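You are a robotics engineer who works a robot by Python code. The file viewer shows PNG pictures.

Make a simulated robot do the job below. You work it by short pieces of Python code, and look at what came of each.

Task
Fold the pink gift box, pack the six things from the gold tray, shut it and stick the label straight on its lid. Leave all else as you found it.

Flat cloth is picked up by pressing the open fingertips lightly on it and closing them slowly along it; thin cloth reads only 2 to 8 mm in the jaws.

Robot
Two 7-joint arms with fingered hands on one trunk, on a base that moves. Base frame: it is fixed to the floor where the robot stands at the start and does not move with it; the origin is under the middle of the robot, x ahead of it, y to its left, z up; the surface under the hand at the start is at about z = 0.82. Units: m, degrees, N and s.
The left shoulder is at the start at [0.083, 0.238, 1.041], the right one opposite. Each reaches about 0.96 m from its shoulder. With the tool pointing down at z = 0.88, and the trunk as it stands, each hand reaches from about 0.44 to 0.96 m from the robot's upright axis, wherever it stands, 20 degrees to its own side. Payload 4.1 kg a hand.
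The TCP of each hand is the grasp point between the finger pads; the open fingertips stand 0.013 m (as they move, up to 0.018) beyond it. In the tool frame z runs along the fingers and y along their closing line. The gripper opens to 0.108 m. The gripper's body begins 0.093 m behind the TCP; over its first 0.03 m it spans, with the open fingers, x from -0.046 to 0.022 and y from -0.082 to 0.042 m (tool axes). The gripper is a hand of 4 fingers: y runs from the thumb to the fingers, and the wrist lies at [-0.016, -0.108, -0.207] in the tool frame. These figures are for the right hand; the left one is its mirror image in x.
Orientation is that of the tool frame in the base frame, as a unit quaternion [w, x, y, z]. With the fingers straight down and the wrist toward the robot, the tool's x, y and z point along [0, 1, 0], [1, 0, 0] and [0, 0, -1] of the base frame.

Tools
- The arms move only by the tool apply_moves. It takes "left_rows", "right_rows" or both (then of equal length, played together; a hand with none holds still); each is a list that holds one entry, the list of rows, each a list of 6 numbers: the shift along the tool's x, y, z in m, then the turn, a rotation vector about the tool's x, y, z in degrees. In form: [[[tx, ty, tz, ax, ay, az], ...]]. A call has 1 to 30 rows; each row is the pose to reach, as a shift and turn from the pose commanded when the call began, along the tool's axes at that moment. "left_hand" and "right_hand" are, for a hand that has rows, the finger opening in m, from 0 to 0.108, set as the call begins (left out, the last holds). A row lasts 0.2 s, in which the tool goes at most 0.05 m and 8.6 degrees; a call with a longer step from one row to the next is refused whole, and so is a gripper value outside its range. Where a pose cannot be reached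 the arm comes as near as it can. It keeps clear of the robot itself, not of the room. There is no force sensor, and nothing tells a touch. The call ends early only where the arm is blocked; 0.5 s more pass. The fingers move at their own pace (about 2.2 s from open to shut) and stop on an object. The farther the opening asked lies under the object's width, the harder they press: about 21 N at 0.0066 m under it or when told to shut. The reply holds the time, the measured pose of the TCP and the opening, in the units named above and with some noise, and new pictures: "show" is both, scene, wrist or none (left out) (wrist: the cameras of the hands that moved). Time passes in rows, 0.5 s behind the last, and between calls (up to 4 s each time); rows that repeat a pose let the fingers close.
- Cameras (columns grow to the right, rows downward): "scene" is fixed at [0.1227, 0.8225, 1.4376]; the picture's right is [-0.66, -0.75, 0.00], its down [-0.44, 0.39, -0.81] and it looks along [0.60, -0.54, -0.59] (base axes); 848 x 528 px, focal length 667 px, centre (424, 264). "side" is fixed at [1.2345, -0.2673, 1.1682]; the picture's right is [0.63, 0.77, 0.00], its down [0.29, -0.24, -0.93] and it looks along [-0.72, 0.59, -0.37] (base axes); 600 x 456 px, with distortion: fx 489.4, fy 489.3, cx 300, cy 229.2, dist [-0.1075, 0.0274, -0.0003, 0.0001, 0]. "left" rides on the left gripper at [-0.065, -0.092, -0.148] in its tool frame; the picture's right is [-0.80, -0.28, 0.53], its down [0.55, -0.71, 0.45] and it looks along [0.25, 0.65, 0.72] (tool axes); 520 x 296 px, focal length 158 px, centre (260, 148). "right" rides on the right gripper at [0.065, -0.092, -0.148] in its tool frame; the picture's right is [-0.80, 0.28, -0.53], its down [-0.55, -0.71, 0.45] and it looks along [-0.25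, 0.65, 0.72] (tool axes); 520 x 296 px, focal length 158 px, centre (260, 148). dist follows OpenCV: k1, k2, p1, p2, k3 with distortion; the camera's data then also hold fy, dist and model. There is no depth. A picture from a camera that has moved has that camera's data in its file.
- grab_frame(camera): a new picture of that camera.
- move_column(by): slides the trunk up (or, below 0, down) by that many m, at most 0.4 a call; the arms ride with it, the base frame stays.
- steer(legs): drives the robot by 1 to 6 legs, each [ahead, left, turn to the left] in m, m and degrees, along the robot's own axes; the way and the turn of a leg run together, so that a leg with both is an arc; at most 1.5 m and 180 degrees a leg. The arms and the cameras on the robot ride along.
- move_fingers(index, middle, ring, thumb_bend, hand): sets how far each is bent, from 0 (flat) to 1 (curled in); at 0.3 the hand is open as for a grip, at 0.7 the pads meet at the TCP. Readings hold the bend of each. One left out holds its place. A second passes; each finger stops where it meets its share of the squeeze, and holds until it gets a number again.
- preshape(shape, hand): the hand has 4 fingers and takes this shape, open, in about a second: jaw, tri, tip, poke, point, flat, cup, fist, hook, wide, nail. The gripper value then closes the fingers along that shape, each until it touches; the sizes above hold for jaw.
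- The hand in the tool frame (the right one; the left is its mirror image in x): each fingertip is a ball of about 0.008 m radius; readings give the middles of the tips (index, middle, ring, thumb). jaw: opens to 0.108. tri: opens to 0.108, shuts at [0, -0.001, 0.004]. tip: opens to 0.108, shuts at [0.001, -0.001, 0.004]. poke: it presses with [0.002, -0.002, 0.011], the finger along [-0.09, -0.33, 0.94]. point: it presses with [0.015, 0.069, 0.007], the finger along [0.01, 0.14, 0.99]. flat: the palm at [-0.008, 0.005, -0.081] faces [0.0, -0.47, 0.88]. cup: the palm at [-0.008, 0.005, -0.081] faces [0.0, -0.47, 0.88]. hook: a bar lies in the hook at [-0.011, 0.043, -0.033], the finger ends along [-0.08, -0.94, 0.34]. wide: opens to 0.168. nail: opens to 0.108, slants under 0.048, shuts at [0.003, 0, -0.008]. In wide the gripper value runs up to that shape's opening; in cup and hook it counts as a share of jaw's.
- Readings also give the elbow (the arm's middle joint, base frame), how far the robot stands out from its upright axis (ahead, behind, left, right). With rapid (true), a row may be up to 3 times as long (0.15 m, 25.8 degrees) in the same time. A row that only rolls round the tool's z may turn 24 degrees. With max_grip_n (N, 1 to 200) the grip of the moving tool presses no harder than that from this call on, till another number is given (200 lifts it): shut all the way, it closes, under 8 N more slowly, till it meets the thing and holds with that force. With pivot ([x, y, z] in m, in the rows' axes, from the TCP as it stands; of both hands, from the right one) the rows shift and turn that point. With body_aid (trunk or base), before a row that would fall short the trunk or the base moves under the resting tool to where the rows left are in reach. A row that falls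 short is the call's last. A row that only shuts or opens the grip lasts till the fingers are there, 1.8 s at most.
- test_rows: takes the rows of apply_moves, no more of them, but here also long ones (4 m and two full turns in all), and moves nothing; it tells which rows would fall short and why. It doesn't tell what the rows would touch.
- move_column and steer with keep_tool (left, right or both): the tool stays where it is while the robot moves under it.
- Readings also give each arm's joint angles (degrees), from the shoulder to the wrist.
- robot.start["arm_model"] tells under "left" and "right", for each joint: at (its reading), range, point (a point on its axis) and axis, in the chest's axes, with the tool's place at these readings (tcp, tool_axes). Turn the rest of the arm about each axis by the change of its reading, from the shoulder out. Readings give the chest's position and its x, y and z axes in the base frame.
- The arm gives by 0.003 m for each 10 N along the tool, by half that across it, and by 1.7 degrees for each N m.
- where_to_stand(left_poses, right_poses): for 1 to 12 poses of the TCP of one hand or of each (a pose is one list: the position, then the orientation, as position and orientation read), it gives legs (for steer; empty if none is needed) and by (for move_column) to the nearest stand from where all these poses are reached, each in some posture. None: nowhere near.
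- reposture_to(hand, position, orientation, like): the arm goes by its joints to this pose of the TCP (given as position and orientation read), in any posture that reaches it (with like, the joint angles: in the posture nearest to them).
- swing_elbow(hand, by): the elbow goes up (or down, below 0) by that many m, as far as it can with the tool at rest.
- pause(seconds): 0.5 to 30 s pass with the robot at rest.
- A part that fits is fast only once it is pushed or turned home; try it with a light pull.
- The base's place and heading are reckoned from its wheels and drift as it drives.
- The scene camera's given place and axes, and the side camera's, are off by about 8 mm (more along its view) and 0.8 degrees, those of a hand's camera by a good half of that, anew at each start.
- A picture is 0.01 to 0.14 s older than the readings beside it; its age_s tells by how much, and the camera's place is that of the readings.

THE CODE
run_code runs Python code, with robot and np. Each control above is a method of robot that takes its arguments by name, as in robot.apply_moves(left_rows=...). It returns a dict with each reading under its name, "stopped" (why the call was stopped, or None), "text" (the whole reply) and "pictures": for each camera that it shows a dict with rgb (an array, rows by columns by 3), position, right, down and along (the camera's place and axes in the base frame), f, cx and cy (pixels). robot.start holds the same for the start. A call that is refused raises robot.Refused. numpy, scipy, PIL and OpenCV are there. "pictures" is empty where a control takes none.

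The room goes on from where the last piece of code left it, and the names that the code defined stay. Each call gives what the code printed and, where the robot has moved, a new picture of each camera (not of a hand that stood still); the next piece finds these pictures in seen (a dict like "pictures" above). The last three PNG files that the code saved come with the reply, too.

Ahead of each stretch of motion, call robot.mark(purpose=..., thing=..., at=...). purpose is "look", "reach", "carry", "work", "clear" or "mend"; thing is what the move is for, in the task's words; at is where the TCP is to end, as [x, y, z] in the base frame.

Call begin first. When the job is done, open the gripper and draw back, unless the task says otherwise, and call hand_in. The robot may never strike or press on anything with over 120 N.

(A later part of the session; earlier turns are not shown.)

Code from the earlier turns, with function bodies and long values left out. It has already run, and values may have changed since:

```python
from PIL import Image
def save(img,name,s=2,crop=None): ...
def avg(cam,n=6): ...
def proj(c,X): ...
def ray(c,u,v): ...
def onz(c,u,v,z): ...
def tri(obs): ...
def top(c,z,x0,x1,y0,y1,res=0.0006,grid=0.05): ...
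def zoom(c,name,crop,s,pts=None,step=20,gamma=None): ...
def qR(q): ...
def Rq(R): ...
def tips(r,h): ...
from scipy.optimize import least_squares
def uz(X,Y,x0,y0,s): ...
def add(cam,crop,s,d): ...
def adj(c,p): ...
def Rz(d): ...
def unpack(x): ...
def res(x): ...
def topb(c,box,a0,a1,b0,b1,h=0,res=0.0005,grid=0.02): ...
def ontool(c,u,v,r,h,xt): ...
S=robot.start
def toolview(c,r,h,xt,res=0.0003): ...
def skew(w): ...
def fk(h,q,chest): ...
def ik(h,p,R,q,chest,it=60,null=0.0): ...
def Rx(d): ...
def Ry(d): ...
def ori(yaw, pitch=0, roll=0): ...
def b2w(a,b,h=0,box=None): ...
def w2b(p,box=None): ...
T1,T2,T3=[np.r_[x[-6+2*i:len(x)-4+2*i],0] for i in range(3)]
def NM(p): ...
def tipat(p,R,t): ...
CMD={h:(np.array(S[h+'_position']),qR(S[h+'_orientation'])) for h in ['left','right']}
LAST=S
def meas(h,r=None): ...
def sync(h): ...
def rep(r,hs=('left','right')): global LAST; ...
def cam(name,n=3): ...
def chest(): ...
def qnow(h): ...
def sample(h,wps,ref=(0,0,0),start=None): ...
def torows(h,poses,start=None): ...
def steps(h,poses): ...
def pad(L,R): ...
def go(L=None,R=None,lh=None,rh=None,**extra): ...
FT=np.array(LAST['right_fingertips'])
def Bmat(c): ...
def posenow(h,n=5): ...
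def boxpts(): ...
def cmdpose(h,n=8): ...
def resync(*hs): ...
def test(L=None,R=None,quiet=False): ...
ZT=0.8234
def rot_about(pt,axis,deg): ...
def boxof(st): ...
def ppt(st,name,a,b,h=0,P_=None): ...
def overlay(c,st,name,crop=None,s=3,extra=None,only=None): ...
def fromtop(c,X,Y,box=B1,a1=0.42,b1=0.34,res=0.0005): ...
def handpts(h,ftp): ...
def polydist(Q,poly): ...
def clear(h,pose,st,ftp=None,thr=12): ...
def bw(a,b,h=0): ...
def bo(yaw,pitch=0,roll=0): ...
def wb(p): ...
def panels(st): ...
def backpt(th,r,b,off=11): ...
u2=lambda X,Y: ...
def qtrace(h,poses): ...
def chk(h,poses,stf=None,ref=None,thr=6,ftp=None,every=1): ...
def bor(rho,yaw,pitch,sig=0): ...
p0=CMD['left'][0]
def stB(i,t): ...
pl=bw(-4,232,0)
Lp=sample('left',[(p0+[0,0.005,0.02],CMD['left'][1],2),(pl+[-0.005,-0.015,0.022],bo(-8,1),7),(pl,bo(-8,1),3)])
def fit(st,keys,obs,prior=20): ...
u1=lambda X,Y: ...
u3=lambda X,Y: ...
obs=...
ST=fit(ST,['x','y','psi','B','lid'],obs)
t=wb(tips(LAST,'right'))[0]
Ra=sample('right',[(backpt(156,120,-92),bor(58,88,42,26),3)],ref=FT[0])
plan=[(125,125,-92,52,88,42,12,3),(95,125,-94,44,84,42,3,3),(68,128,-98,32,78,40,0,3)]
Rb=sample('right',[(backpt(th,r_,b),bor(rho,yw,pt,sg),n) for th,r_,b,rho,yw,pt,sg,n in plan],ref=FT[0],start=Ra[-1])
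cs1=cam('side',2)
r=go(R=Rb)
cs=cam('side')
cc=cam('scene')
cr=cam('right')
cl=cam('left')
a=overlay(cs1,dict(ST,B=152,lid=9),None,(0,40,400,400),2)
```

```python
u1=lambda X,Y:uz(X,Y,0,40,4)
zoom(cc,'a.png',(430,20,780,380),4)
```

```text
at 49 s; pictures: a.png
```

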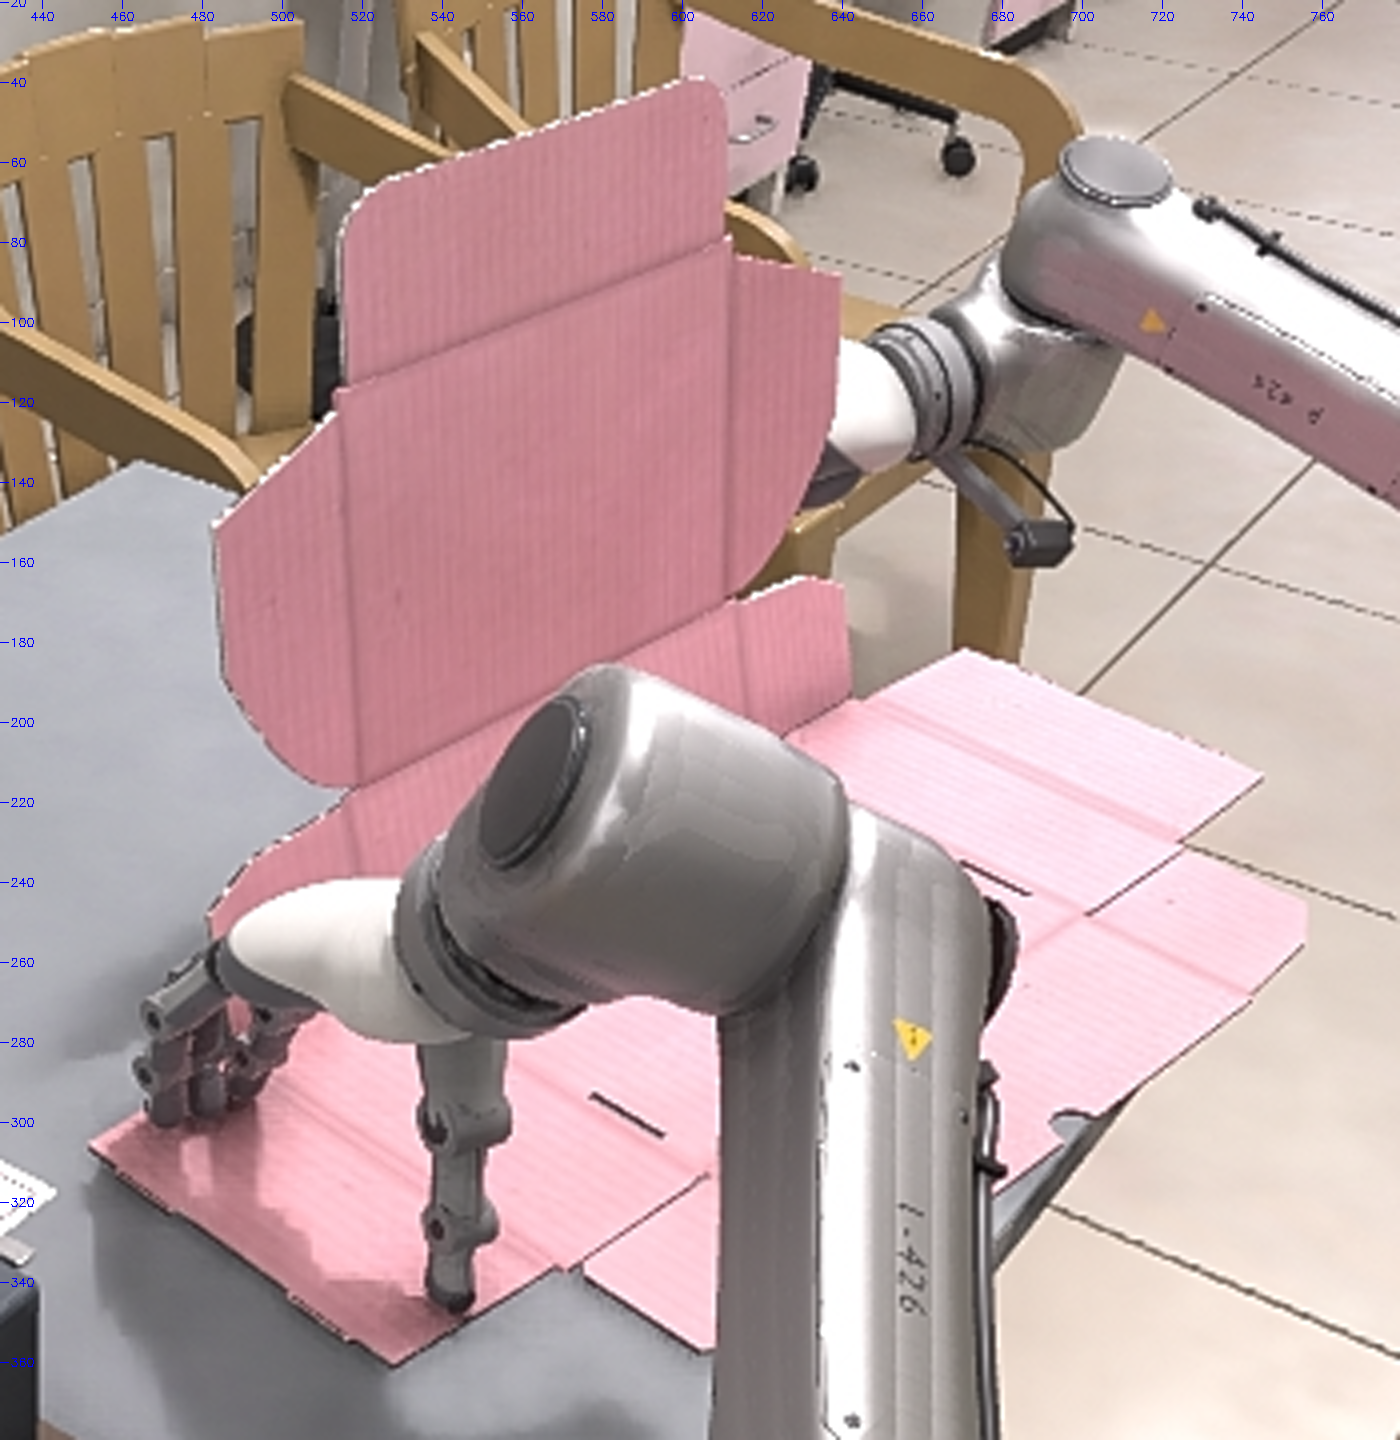

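```python
u2=lambda X,Y:uz(X,Y,430,20,4)
obs=[(cs,'lid',307,-112,u1(495,449),-3),(cs,'lid',307,112,u1(1147,350),-3),(cs,'dL',276.7,175.6,u1(1281,408),-3),(cs,'dR',276.7,-175.6,u1(263,576),-3),(cs,'eBR',134,-195,u1(268,1025),-3),(cs,'iL',73,274,u1(1376,790)),(cs,'B',152,-112,u1(530,910),-3),
(cc,'lid',307,112,u2(336,394)),(cc,'lid',307,-112,u2(731,236)),(cc,'dL',276.7,175.6,u2(217,528)),(cc,'dR',276.7,-175.6,u2(840,275)),(cc,'eBR',134,-195,u2(843,587)),(cc,'eBL',134,195,u2(211,918)),(cc,'B',153,112,u2(357,788)),(cc,'iL',73,274,u2(88,1145)),(cc,'iL',-73.5,274,u2(395,1363)),(cc,'iR',73,-274,u2(965,648)),(cc,'iR',-73.5,-274,u2(1263,775)),(cc,'base',-25.9,116.7,u2(590,1095)),(cc,'base',-58.4,116.7,u2(663,1136)),(cc,'base',-58.4,-116.7,u2(1030,894)),(cc,'base',-81,-121,u2(1087,914)),(cc,'eFR',-134,-195,u2(1306,903))]
ST=fit(dict(ST,B=78),['x','y','psi','B','lid','dL','dR','tuck'][:-1],obs)
for ab in [(-79,-123),(79,-123),(-152,-120),(-152,-60),(-152,0),(-152,120),(-74,274)]: print(ab,NM(bw(*ab)))
print(wb(T1+[0,0,ZT]),wb(T2+[0,0,ZT]))
```

```text
{'x': 0.5773, 'y': 0.0378, 'psi': -1.0318, 'B': 74.032, 'lid': 5.7758, 'dL': 0.8803, 'dR': 7.5627} res [ 0.5 -0.3  1.1 -0.2  0.2  0.2  0.4  0.9 -0.5  2.3 -0.7 -0.5  0.4  0.9  0.6 -0.3  0.3  0.1  0.1  0.5  0.8  0.1  1.7 -0.5  0.4  0.1  1.4  0.6 -0.5
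  0.1 -0.8  0.7 -0.1 -0.3  0.3 -0.5 -0.1  0.  -0.4  0.6 -0.6  0.1 -0.7  0.2 -0.  -0.1]
(-79, -123) [ 51.3586 101.6619]
(79, -123) [206.772   73.1893]
(-152, -120) [-19.9057 117.7679]
(-152, -60) [ -9.0933 176.7856]
(-152, 0) [  1.7191 235.8034]
(-152, 120) [ 23.3439 353.8388]
(-74, 274) [127.8188 491.2615]
[-135.1047 -101.7602    0.    ] [  17.3249 -208.7768    0.    ]
at 49 s; pictures: none, as the robot has not moved
```

```python
plan=[(90,124,-92,44,86,42,2,3),(120,122,-90,52,88,42,12,3),(148,121,-90,58,88,42,24,3),(168,120,-90,58,88,42,33,3)]
Ra=sample('right',[(backpt(th,r_,b),bor(rho,yw,pt,sg),n) for th,r_,b,rho,yw,pt,sg,n in plan],ref=FT[0])
plan=[(140,121,-90,55,88,42,21,3),(108,123,-92,48,86,42,8,3),(76,126,-98,34,80,40,0,3)]
Rb=sample('right',[(backpt(th,r_,b),bor(rho,yw,pt,sg),n) for th,r_,b,rho,yw,pt,sg,n in plan],ref=FT[0],start=Ra[-1])
chk('right',Ra+Rb,stB,thr=10); test(R=Ra+Rb)
print(clear('left',CMD['left'],dict(ST,B=165,lid=8),thr=15))
```

```text
0 [128 -94 119] index/lid -2, middle/lid 8, index/dR -6, middle/dR 5, palm/dR 6 | q [  38   20    0   69   99  -73 -106] 
1 [109 -93 122] index/lid -2, middle/lid 10, index/dR -4, middle/dR 7, palm/dR 6 | q [  37   21   -1   73   99  -74 -108] 
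2 [ 89 -92 123] index/lid -2, index/dR -3, palm/dR 7 | q [  36   21   -1   77   99  -75 -110] 
3 [ 68 -91 121] index/lid -1, index/dR -1, palm/dR 7 | q [  33   23   -3   85   96  -75 -108] 
4 [ 46 -90 116] index/lid 0, index/dR 0, palm/dR 8 | q [  31   24   -5   91   94  -74 -106] 
5 [ 27 -90 110] index/lid 1, index/dR 1 | q [  29   25   -6   97   91  -74 -104] 
6 [  9 -90 100] index/lid 2, index/dR 3 | q [  27   27   -8  102   88  -75 -103] 
7 [ -7 -90  86] index/lid 1, index/dR 6 | q [  26   28  -10  106   84  -75 -102] 
8 [-19 -90  72] index/lid 2, index/dR 8 | q [  25   29  -12  109   81  -75 -102] 
9 [-27 -90  59] index/lid 1, index/dR 9 | q [  24   29  -13  111   78  -76 -100] 
10 [-34 -90  47] index/lid 1 | q [ 24  30 -15 112  75 -76 -99] 
11 [-37 -90  34] index/lid 2 | q [ 24  30 -17 113  73 -77 -98] 
12 [-30 -90  53] index/lid 1, index/dR 10 | q [ 24  29 -14 112  76 -76 -98] 
13 [-20 -90  70] index/lid 1, index/dR 8 | q [ 25  29 -12 110  80 -76 -99] 
14 [ -8 -90  85] index/lid 2, index/dR 6 | q [  26   28  -10  107   84  -75 -101] 
15 [  9 -90 100] index/lid 2, index/dR 3 | q [  27   27   -8  102   87  -74 -101] 
16 [ 29 -91 113] index/lid 1, index/dR 1, palm/dR 10 | q [  29   26   -6   97   91  -74 -103] 
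17 [ 51 -92 119] index/lid -1, index/dR -1, palm/dR 6 | q [  30   24   -4   91   94  -74 -105] 
18 [ 72 -93 119] index/lid -1, index/dR -3, palm/dR 6 | q [  32   23   -3   85   96  -73 -104] 
19 [ 95 -95 119] index/lid -2, index/dR -5, middle/dR 9, palm/dR 8 | q [  33   22   -2   80   97  -72 -103] 
20 [119 -98 119] index/lid -2, index/dR -6, middle/dR 6, palm/dR 9 | q [  35   20    0   74   99  -71 -102] 
right 21 [0.019 6.194]
every row is in reach
index/table -1, middle/table -2, ring/table 3, thumb/table -2, index/eBL 10, index/oL 10, index/sL 3, index/iL -4, middle/iL -5, ring/iL 0, thumb/iL -5
at 49 s; pictures: scene, side
```

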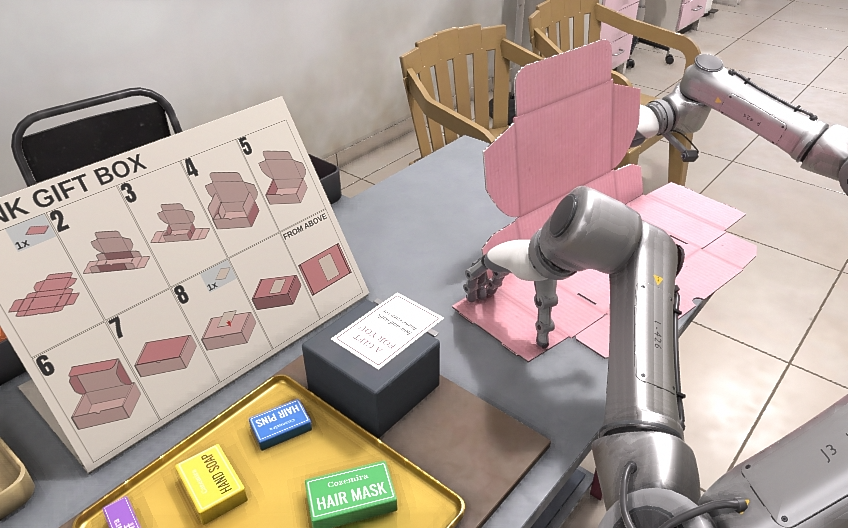

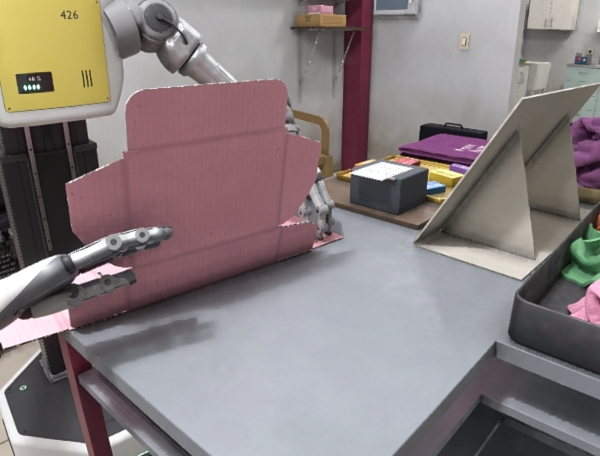

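```python
plan=[(90,124,-92,44,86,42,2,3),(120,119,-90,52,88,42,12,3),(148,114,-90,58,88,42,24,3),(168,111,-90,58,88,42,33,3)]
Ra=sample('right',[(backpt(th,r_,b),bor(rho,yw,pt,sg),n) for th,r_,b,rho,yw,pt,sg,n in plan],ref=FT[0])
plan=[(140,115,-90,55,88,42,21,3),(108,120,-92,48,86,42,8,3),(74,124,-100,34,80,40,0,3)]
Rb=sample('right',[(backpt(th,r_,b),bor(rho,yw,pt,sg),n) for th,r_,b,rho,yw,pt,sg,n in plan],ref=FT[0],start=Ra[-1])
assert test(R=Ra+Rb,quiet=True)
robot.mark(purpose='work',thing='pink gift box',at=Ra[-1][0].tolist())
r=go(R=Ra); cs1=cam('side',2); print(r['right_fingertips'],wb(tips(r,'right'))[0]); print((posenow('right')[0]-CMD['right'][0])*1000)
robot.mark(purpose='clear',thing='pink gift box',at=Rb[-1][0].tolist())
r=go(R=Rb); print(wb(tips(r,'right')))
cs=cam('side'); cc=cam('scene'); cr=cam('right'); cl=cam('left')
overlay(cs1,dict(ST,B=163,lid=9),'c.png',(0,140,400,400),3)
ST.update(B=84,lid=6)
overlay(cs,ST,'a.png',(0,40,400,400),4); overlay(cc,ST,'b.png',(430,20,780,380),4)
```

```text
t 51.7 stopped None chest [0.002, -0.0004, 1.1876]
  right p [ 0.6284 -0.1242  0.8615] err mm [ 1.  -1.   4.7] deg [ 1.1  0.7 -0.5] w 0.1034 flat [0.0, 0.0, 0.0, 0.7] q [24.9, 29.8, -16.1, 111.9, 74.1, -76.8, -97.7] elb [0.2625, -0.4089, 0.8968]
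[[0.0107, 0.105, -0.0286], [-0.0115, 0.1135, -0.0212], [-0.0353, 0.105, -0.0258], [0.0142, 0.0545, -0.0292]] [-27.5545 -88.3491  42.7913]
[-0.8742 -3.1655  1.6385]
t 55.7 stopped None chest [0.0036, 0.001, 1.1872]
  right p [ 0.7474 -0.1261  0.8675] err mm [-0.3  2.5 -0.6] deg [-0.1  0.1  0.4] w 0.0 flat [0.0, 0.0, 0.0, 0.3] q [35.4, 20.7, -0.6, 73.5, 99.3, -71.3, -102.5] elb [0.3309, -0.3442, 0.9174]
[[ 123.2593  -96.261   114.4548]
 [ 142.8265  -90.6275  131.4288]
 [ 162.0906 -103.9408  141.9882]
 [ 132.4196 -137.0215   86.0032]]
at 56 s; pictures: scene, right, side, c.png, a.png, b.png
```

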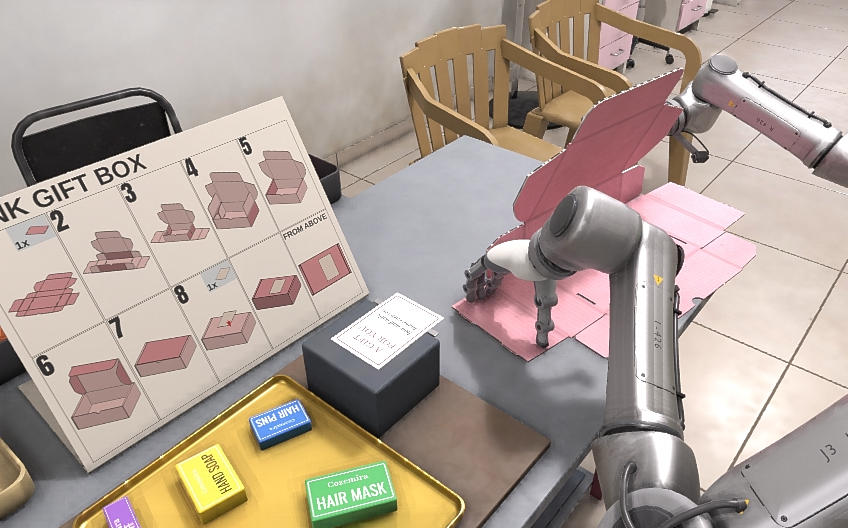

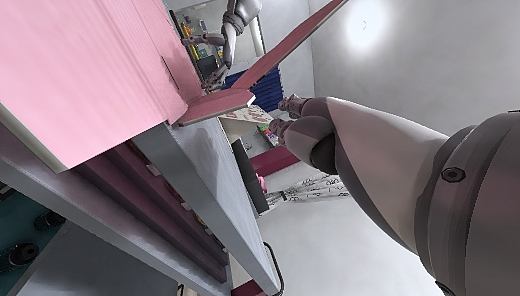

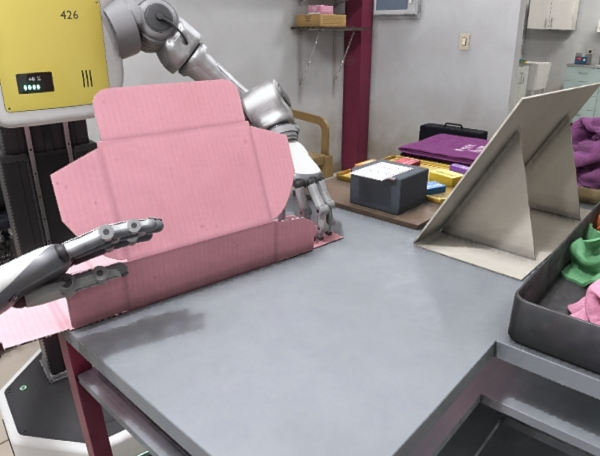

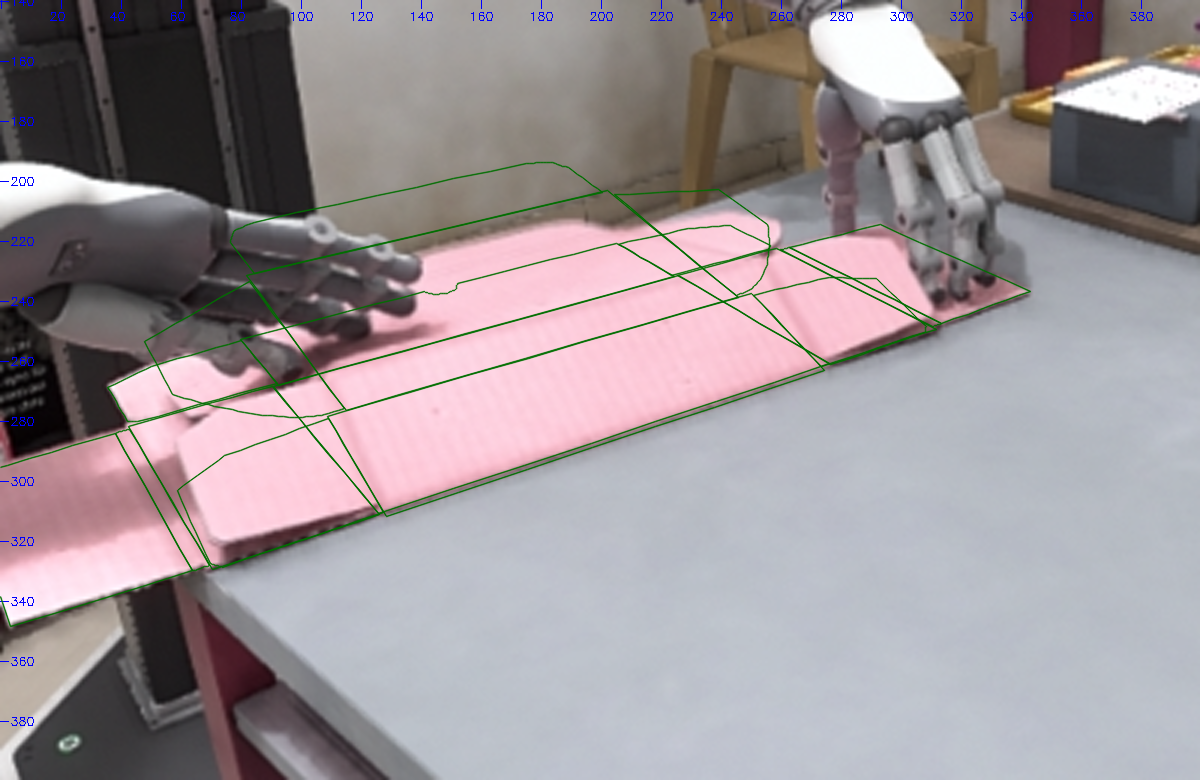

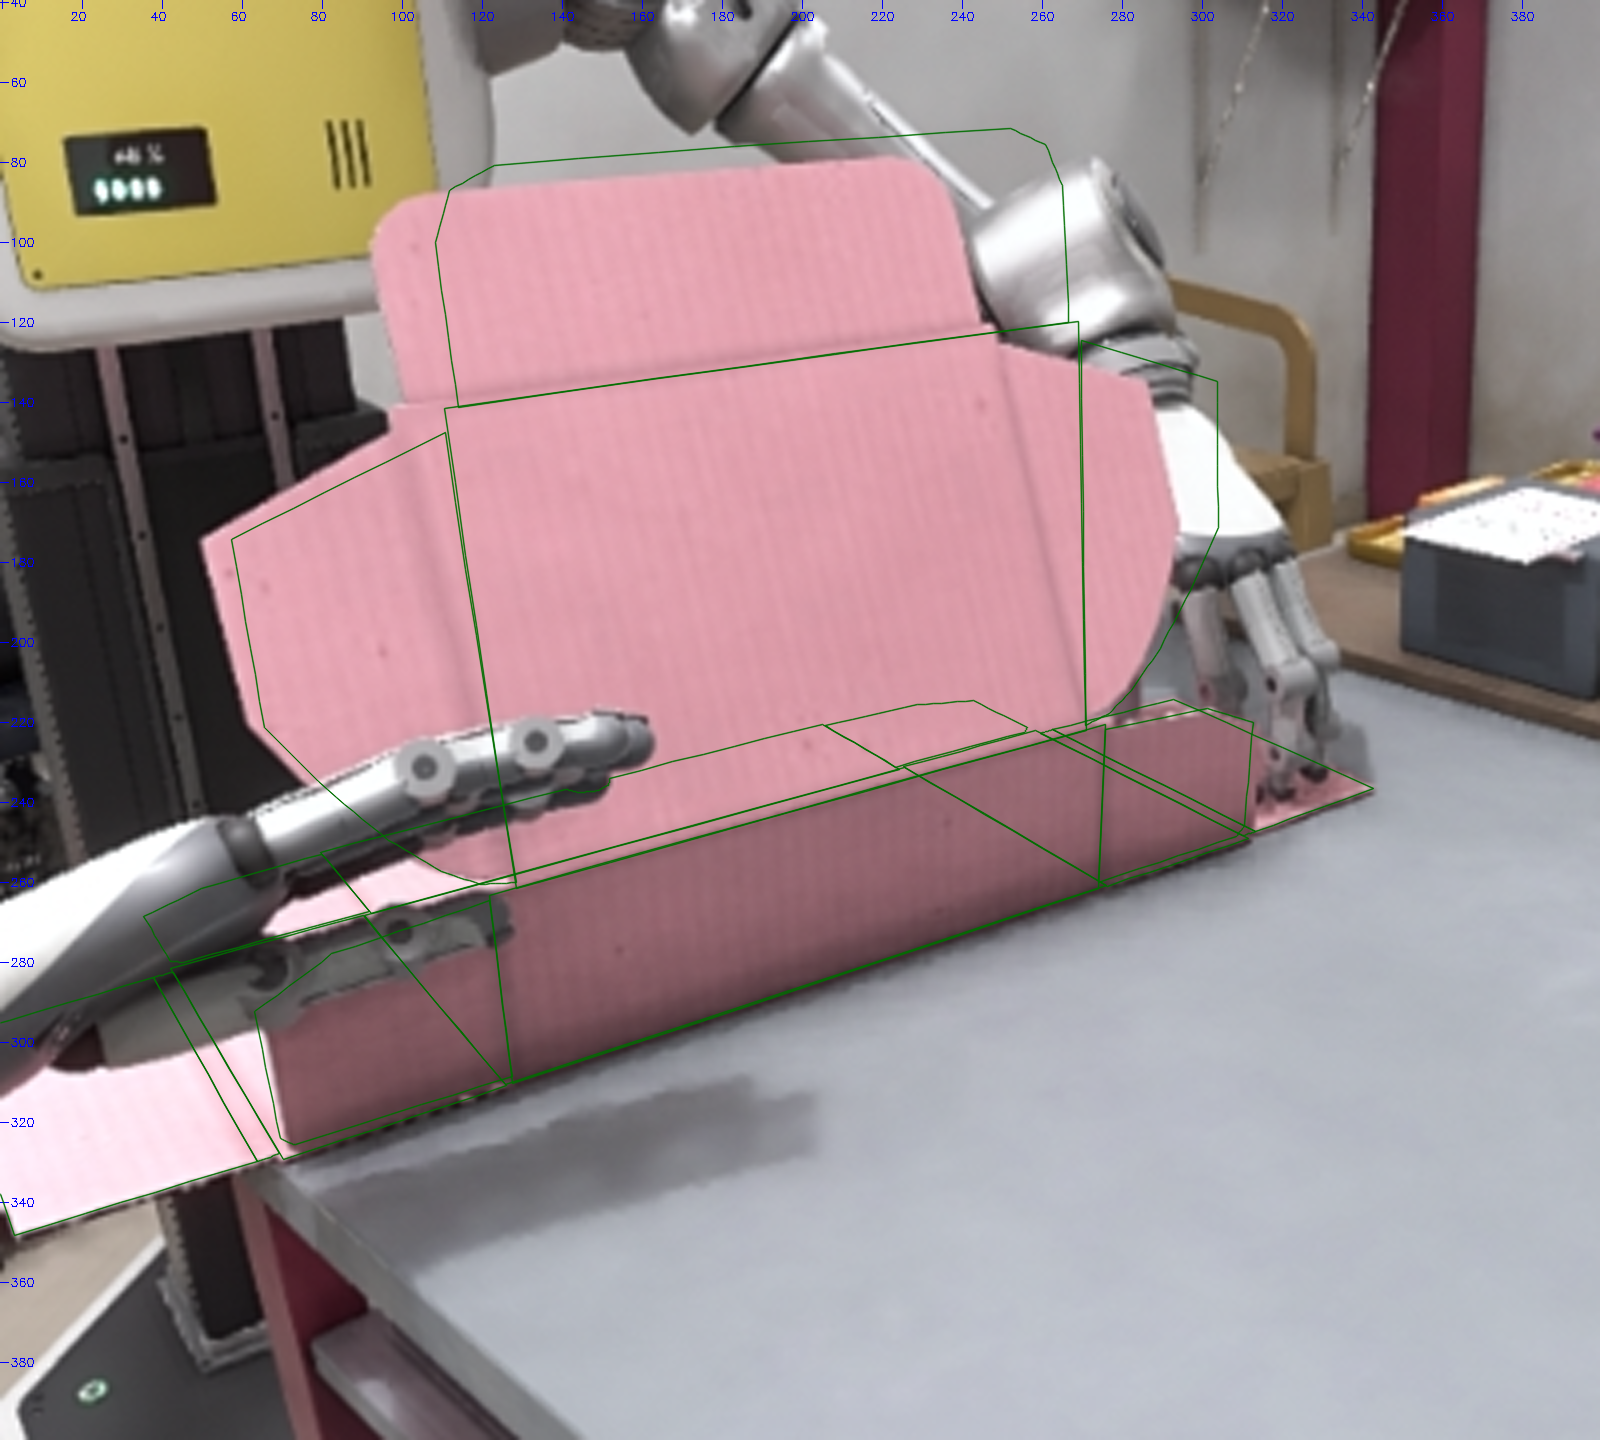

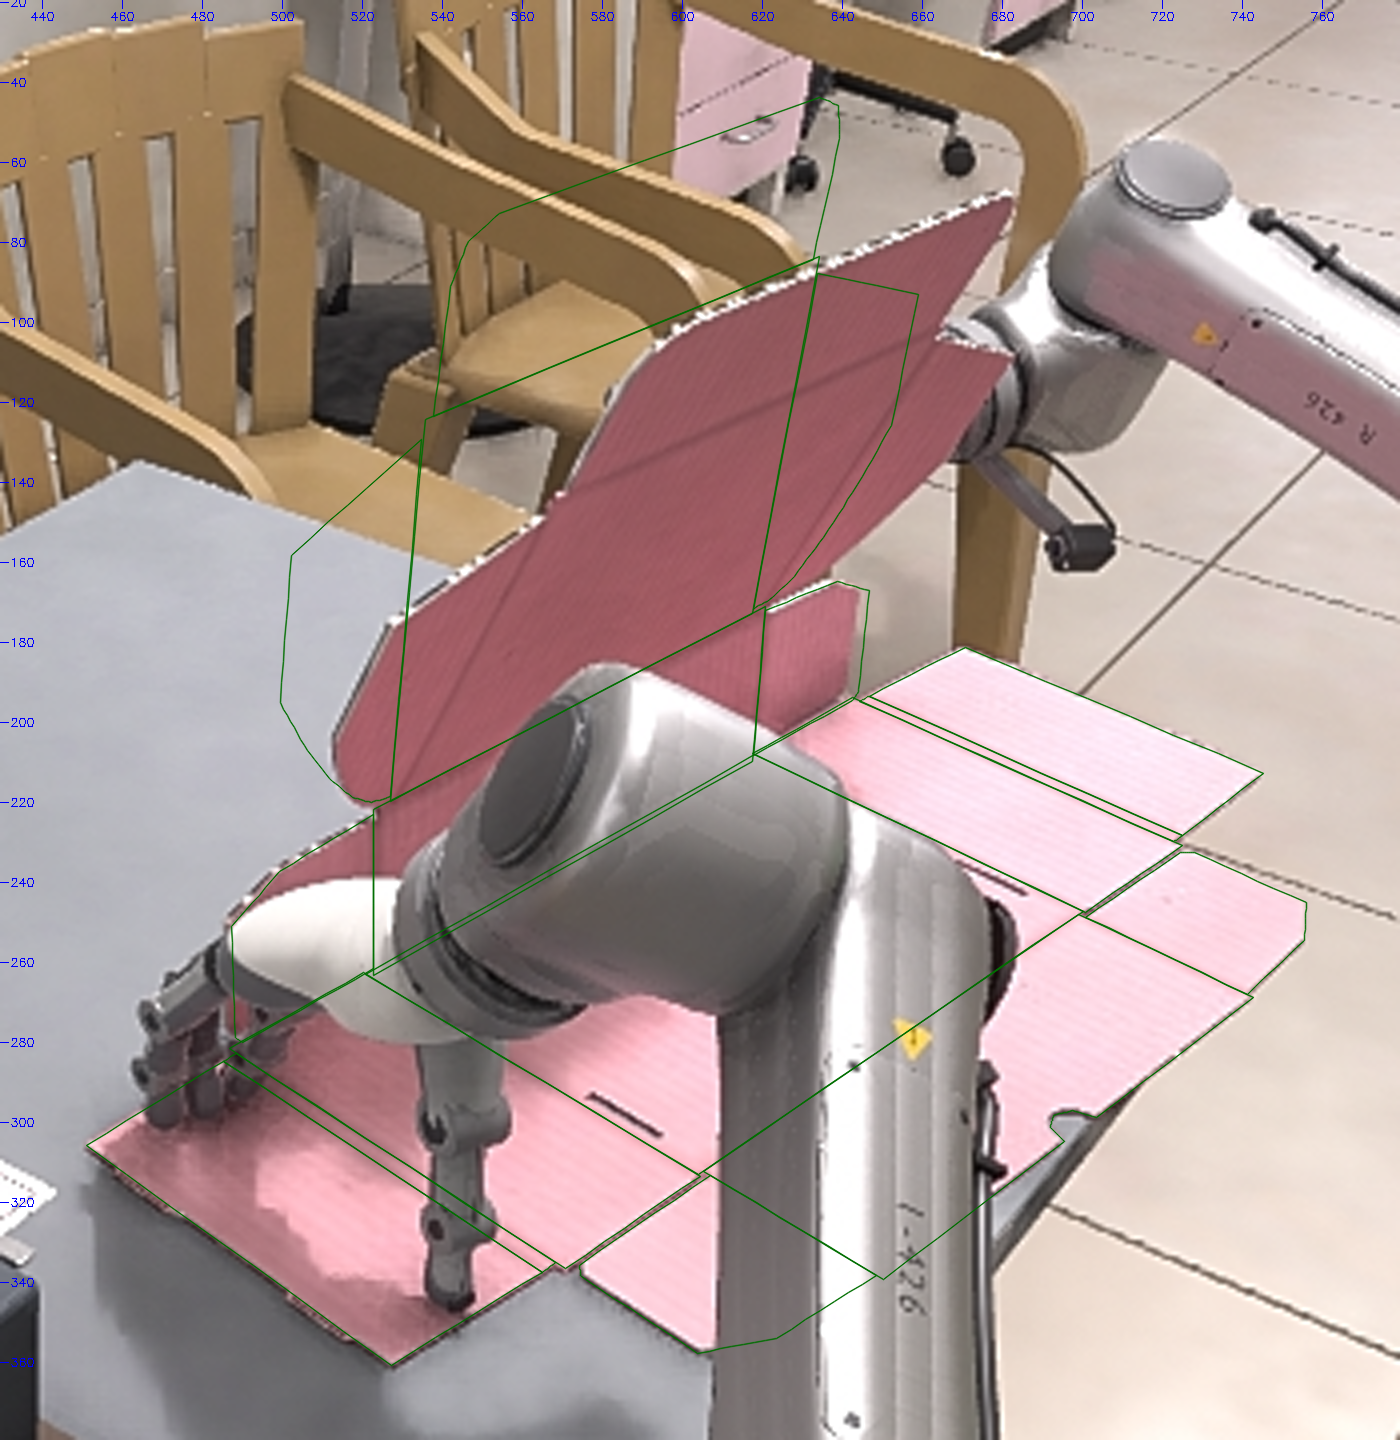

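```python
obs=[(cs,'lid',307,-112,u1(391,407),-3),(cs,'lid',307,112,u1(993,326),-3),(cs,'dL',276.7,175.6,u1(1146,381),-3),(cs,'dR',276.7,-175.6,u1(201,541),-3),(cs,'dR',220,-176,u1(247,721),-3),(cs,'dL',220,176,u1(1180,525),-3),(cs,'iL',73,274,u1(1376,790)),(cs,'eBL',134,195,u1(1254,728),-3),
(cc,'lid',307,112,u2(560,497)),(cc,'dL',276.7,175.6,u2(399,623)),(cc,'dR',276.7,-175.6,u2(1013,354)),(cc,'eBR',134,-195,u2(860,592)),(cc,'eBR',146.5,-170,u2(835,584)),(cc,'B',153,112,u2(395,797)),(cc,'iL',73,274,u2(88,1145)),(cc,'iL',-73.5,274,u2(393,1365)),(cc,'iR',73,-274,u2(965,648)),(cc,'iR',-73.5,-274,u2(1262,774)),(cc,'base',-25.9,116.7,u2(588,1095)),(cc,'base',-58.4,116.7,u2(661,1136)),(cc,'base',-58.4,-116.7,u2(1027,894)),(cc,'base',-81,-121,u2(1084,915)),(cc,'eFR',-134,-195,u2(1305,903))]
for HM in [-3,-1.5,0]:
    S2=fit(dict(ST,lid=28),['x','y','psi','B','lid','dL','dR','eBR','eBL'],obs)
    P_=panels(S2); print(HM,np.sqrt(np.mean([np.sum((proj(o[0],ppt(S2,o[1],o[2],o[3],o[5] if len(o)>5 else 0,P_))-o[4])**2) for o in obs])))
overlay(cr,S2,'a.png',(40,0,400,200),5); zoom(cl,'b.png',(220,0,520,200),5)
```

```text
{'x': 0.5778, 'y': 0.0373, 'psi': -1.0686, 'B': 88.3244, 'lid': 20.9863, 'dL': -0.2764, 'dR': 5.5415, 'eBR': -6.6331, 'eBL': -3.091} res [-0.2  0.6  0.1  0.   0.2  0.9 -0.1  0.5 -0.4  1.5 -0.6  0.2 -0.7 -0.3  0.1 -0.2 -1.4  1.2 -1.7  1.4 -0.1 -0.1  0.  -0.6  0.3 -0.1  1.7  2.8 -0.5
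 -0.3 -0.4 -0.3 -0.  -0.4  0.5 -0.4  0.3 -0.3  0.   0.3  0.1 -0.1  0.  -0.2  0.2 -0.3]
-3 1.067523123647339
{'x': 0.5777, 'y': 0.0375, 'psi': -1.0316, 'B': 87.3013, 'lid': 23.3321, 'dL': 0.3088, 'dR': 6.1149, 'eBR': -4.0983, 'eBL': -1.9} res [-0.3 -0.1 -0.1 -0.5  0.   0.3 -0.3 -0.1 -0.3  0.8 -0.3 -0.5 -0.7 -0.4  0.5 -0.9 -1.   1.  -1.3  1.2  0.2 -0.3  0.5 -1.2  0.1 -0.9  0.3  1.3 -0.5
 -0.2 -0.3 -0.1 -0.1 -0.4  0.4 -0.4  0.3 -0.2  0.1  0.4  0.1 -0.   0.  -0.2  0.1 -0.3]
-1.5 0.7881276686637175
{'x': 0.5776, 'y': 0.0376, 'psi': -0.9971, 'B': 86.1001, 'lid': 25.8848, 'dL': 1.0238, 'dR': 6.8444, 'eBR': -1.475, 'eBL': -0.6413} res [-0.4 -0.7 -0.3 -1.1 -0.2 -0.2 -0.4 -0.6 -0.3  0.2 -0.  -1.2 -0.7 -0.5  0.9 -1.5 -0.6  0.8 -0.9  1.1  0.5 -0.5  1.  -1.7 -0.1 -1.8 -1.1 -0.2 -0.4
 -0.  -0.2  0.  -0.2 -0.4  0.4 -0.4  0.4 -0.1  0.1  0.5  0.1  0.   0.  -0.2  0.1 -0.3]
0 0.956136970030455
at 56 s; pictures: a.png, b.png
```

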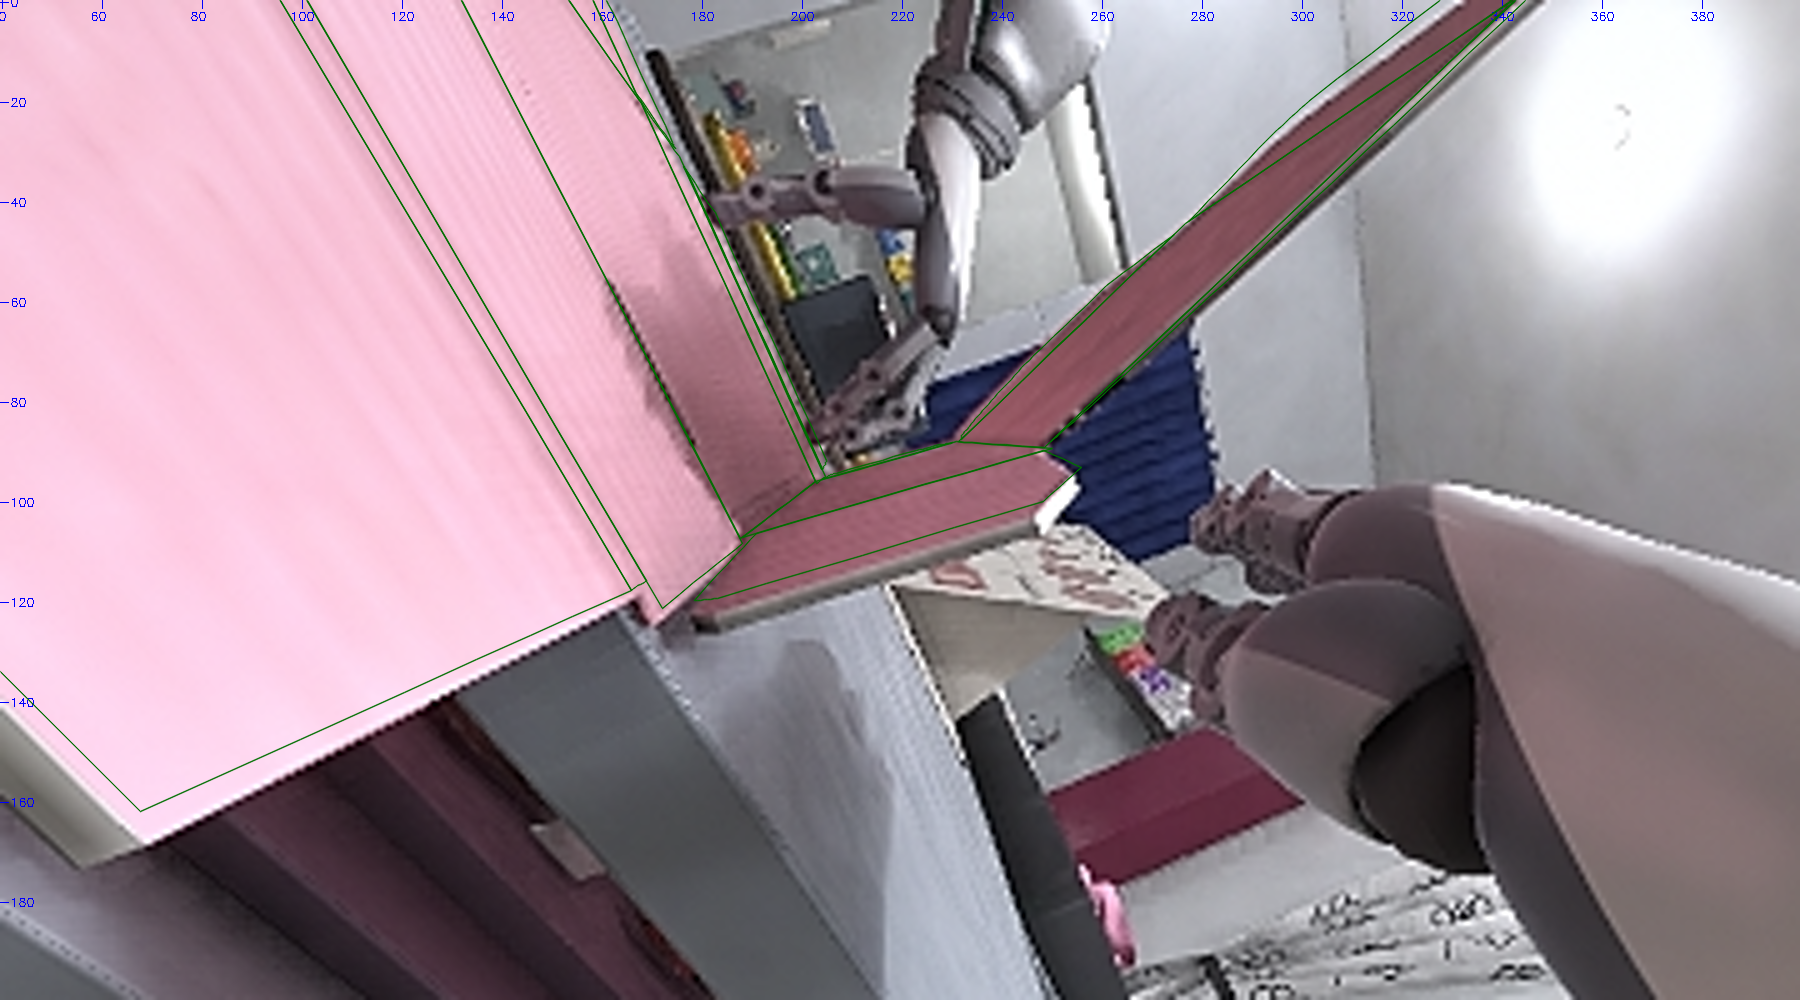

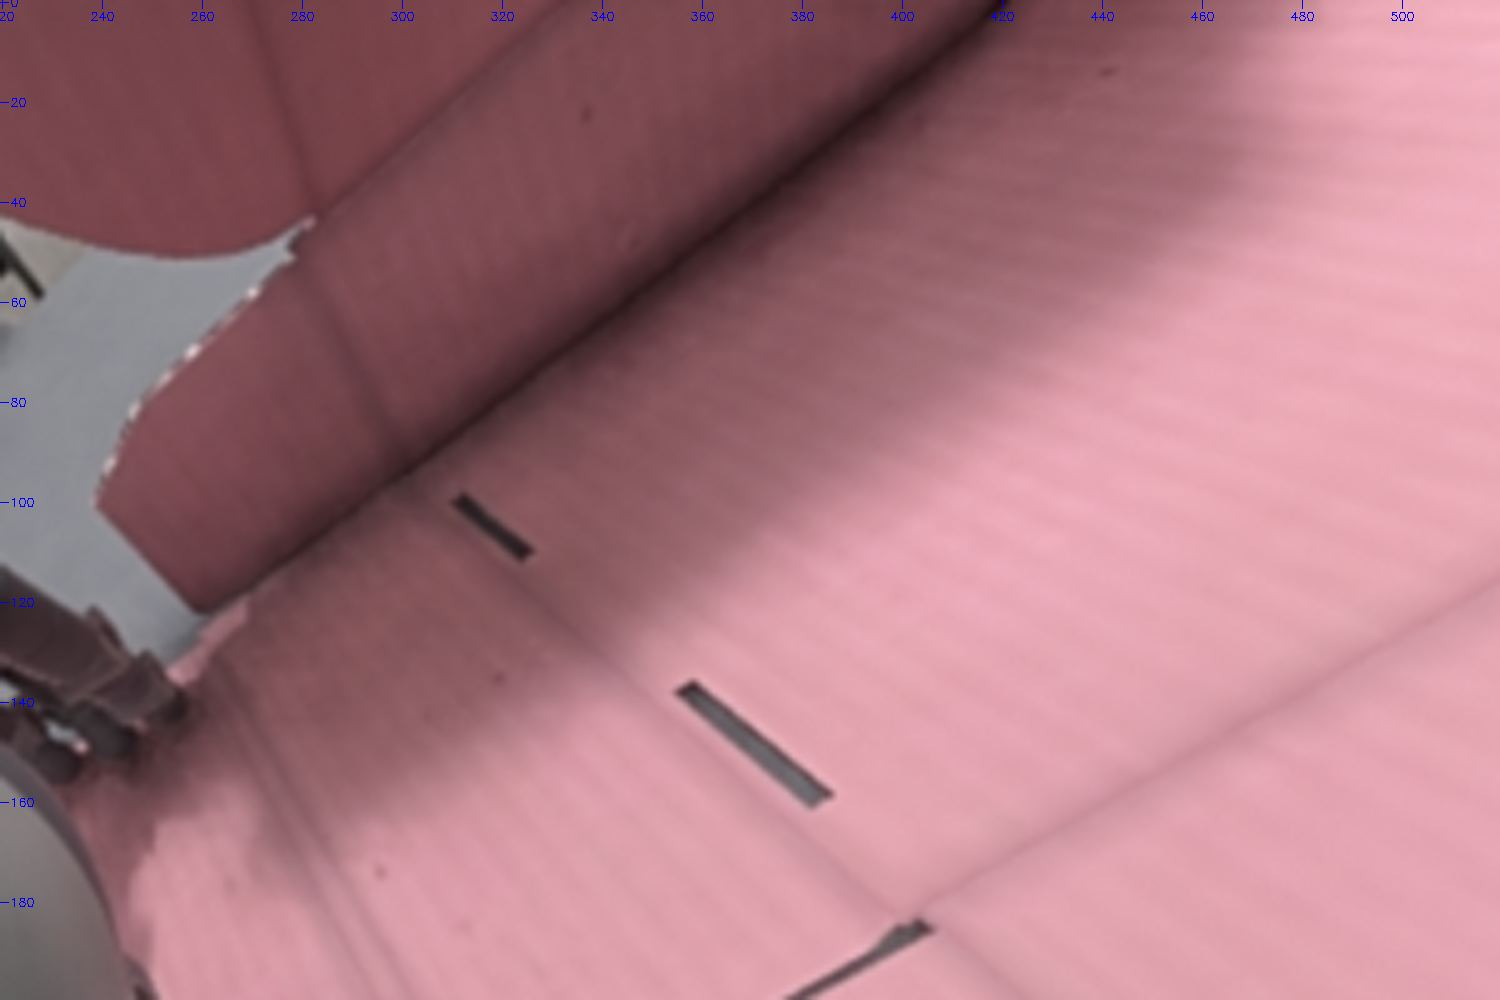

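```python
HM=-1.0
ST=fit(dict(ST,lid=24),['x','y','psi','B','lid','dL','dR','eBR','eBL'],obs)
JR=np.array(S['right_fingertips']); JL=np.array(S['left_fingertips'])
def jo(rho,yaw,sig): return Rz(ST['psi']+yaw-90)@Rx(-sig)@Ry(-rho)@ori(90,90)
Rout=jo(50,72,28); pout=tipat(bw(78,-238,78),Rout,JR[3])
R1=sample('right',[(pout,Rout,8)])
print('out'); chk('right',R1,thr=12,ftp=FT); chk('right',R1[-1:],thr=25,ftp=JR,ref=JR[3])
R2=sample('right',[(bw(98,-165,76),jo(52,76,28),3),(bw(100,-102,56),jo(52,80,26),3)],ref=JR[3],start=R1[-1])
print('in'); chk('right',R2,thr=12,ftp=JR,ref=JR[3])
R3=sample('right',[(bw(95,-102,56),jo(-2,80,25),8)],ref=JR[3],start=R2[-1])
print('bend'); 
for l in [-10,-20,-30]: chk('right',R3[-1:],dict(ST,lid=l,B=86),thr=12,ftp=JR,ref=JR[3])
print(wb(R3[-1][0]+JR@R3[-1][1].T))
test(R=R1+R2+R3)
```

```text
{'x': 0.5776, 'y': 0.0375, 'psi': -1.0197, 'B': 86.9199, 'lid': 24.1609, 'dL': 0.5343, 'dR': 6.3445, 'eBR': -3.2321, 'eBL': -1.4869} res [-0.3 -0.3 -0.2 -0.7 -0.1  0.1 -0.3 -0.3 -0.3  0.6 -0.2 -0.8 -0.7 -0.4  0.6 -1.1 -0.9  0.9 -1.2  1.1  0.3 -0.4  0.7 -1.4  0.1 -1.2 -0.2  0.8 -0.5
 -0.1 -0.3 -0.1 -0.2 -0.4  0.4 -0.4  0.4 -0.1  0.1  0.4  0.1 -0.   0.  -0.2  0.1 -0.3]
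out
0 [ 108 -106  120]  | q [  35   21    0   73  101  -74 -104] 
1 [  87 -115  127] index/dR 12 | q [  34   22    0   75  103  -77 -104] 
2 [  63 -125  135] index/lid 5, index/dR -5, thumb/dR 6 | q [  33   24    1   77  106  -80 -105] 
3 [  36 -137  143] middle/lid 6, index/dR 1, middle/dR -4, thumb/dR -3 | q [  32   25    2   80  109  -84 -105] 
4 [  10 -150  152] middle/dR 0, ring/dR 0 | q [  31   26    3   82  112  -88 -106] 
5 [ -14 -162  160] ring/dR 0 | q [  30   27    3   84  115  -91 -106] 
6 [ -34 -172  166]  | q [  29   28    4   85  117  -94 -106] 
7 [ -48 -179  170]  | q [  29   29    4   86  119  -96 -106] 
0 [  78 -238   78] ring/dR 13 | q [  29   29    4   86  119  -96 -106] 
in
0 [  87 -213   78] ring/dR 6 | q [  31   27    2   84  117  -96 -107] 
1 [  94 -188   77] ring/dR -1, thumb/eBR 10 | q [  33   25    0   82  116  -96 -108] 
2 [  98 -165   76] ring/lid 10, palm/dR 1, ring/dR -8, thumb/eBR 6 | q [  35   23   -1   81  115  -96 -109] 
3 [  99 -143   72] ring/lid 9, middle/dR 9, palm/dR -16, ring/dR -12, thumb/eBR 5 | q [  36   22   -2   80  114  -96 -110] 
4 [ 100 -122   65] thumb/B 7, ring/lid 9, thumb/lid 12, middle/dR 12, palm/dR -14, ring/dR -10, thumb/dR 6, thumb/eBR 1 | q [  37   20   -3   78  114  -96 -112] 
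5 [ 100 -102   56] thumb/B -2, palm/lid 12, ring/lid 7, thumb/lid 3, palm/dR -17, ring/dR -5, thumb/dR -3, thumb/eBR -4 | q [  38   18   -4   75  113  -96 -114] 
bend
0 [  95 -102   56] thumb/B -3, index/lid 4, middle/lid -9, ring/lid -1, thumb/lid 0, middle/dR 1, palm/dR -8, ring/dR -2, thumb/dR -8, thumb/eBR -4 | q [ 30  14   0  84 110 -67 -68] 
0 [  95 -102   56] thumb/B -3, middle/lid 4, ring/lid -9, thumb/lid 0, palm/dR -13, ring/dR -3, thumb/dR -9, thumb/eBR -4 | q [ 30  14   0  84 110 -67 -68] 
0 [  95 -102   56] thumb/B -3, ring/lid 6, thumb/lid 0, palm/dR 2, thumb/dR -9, thumb/eBR -4 | q [ 30  14   0  84 110 -67 -68] 
[[  93.8605  -47.2284  166.0437]
 [ 111.4502  -50.6721  166.504 ]
 [ 129.3291  -57.8496  166.5219]
 [  95.     -102.       56.    ]]
right 22 [0.026 8.333]
every row is in reach
at 56 s; pictures: scene, side
```

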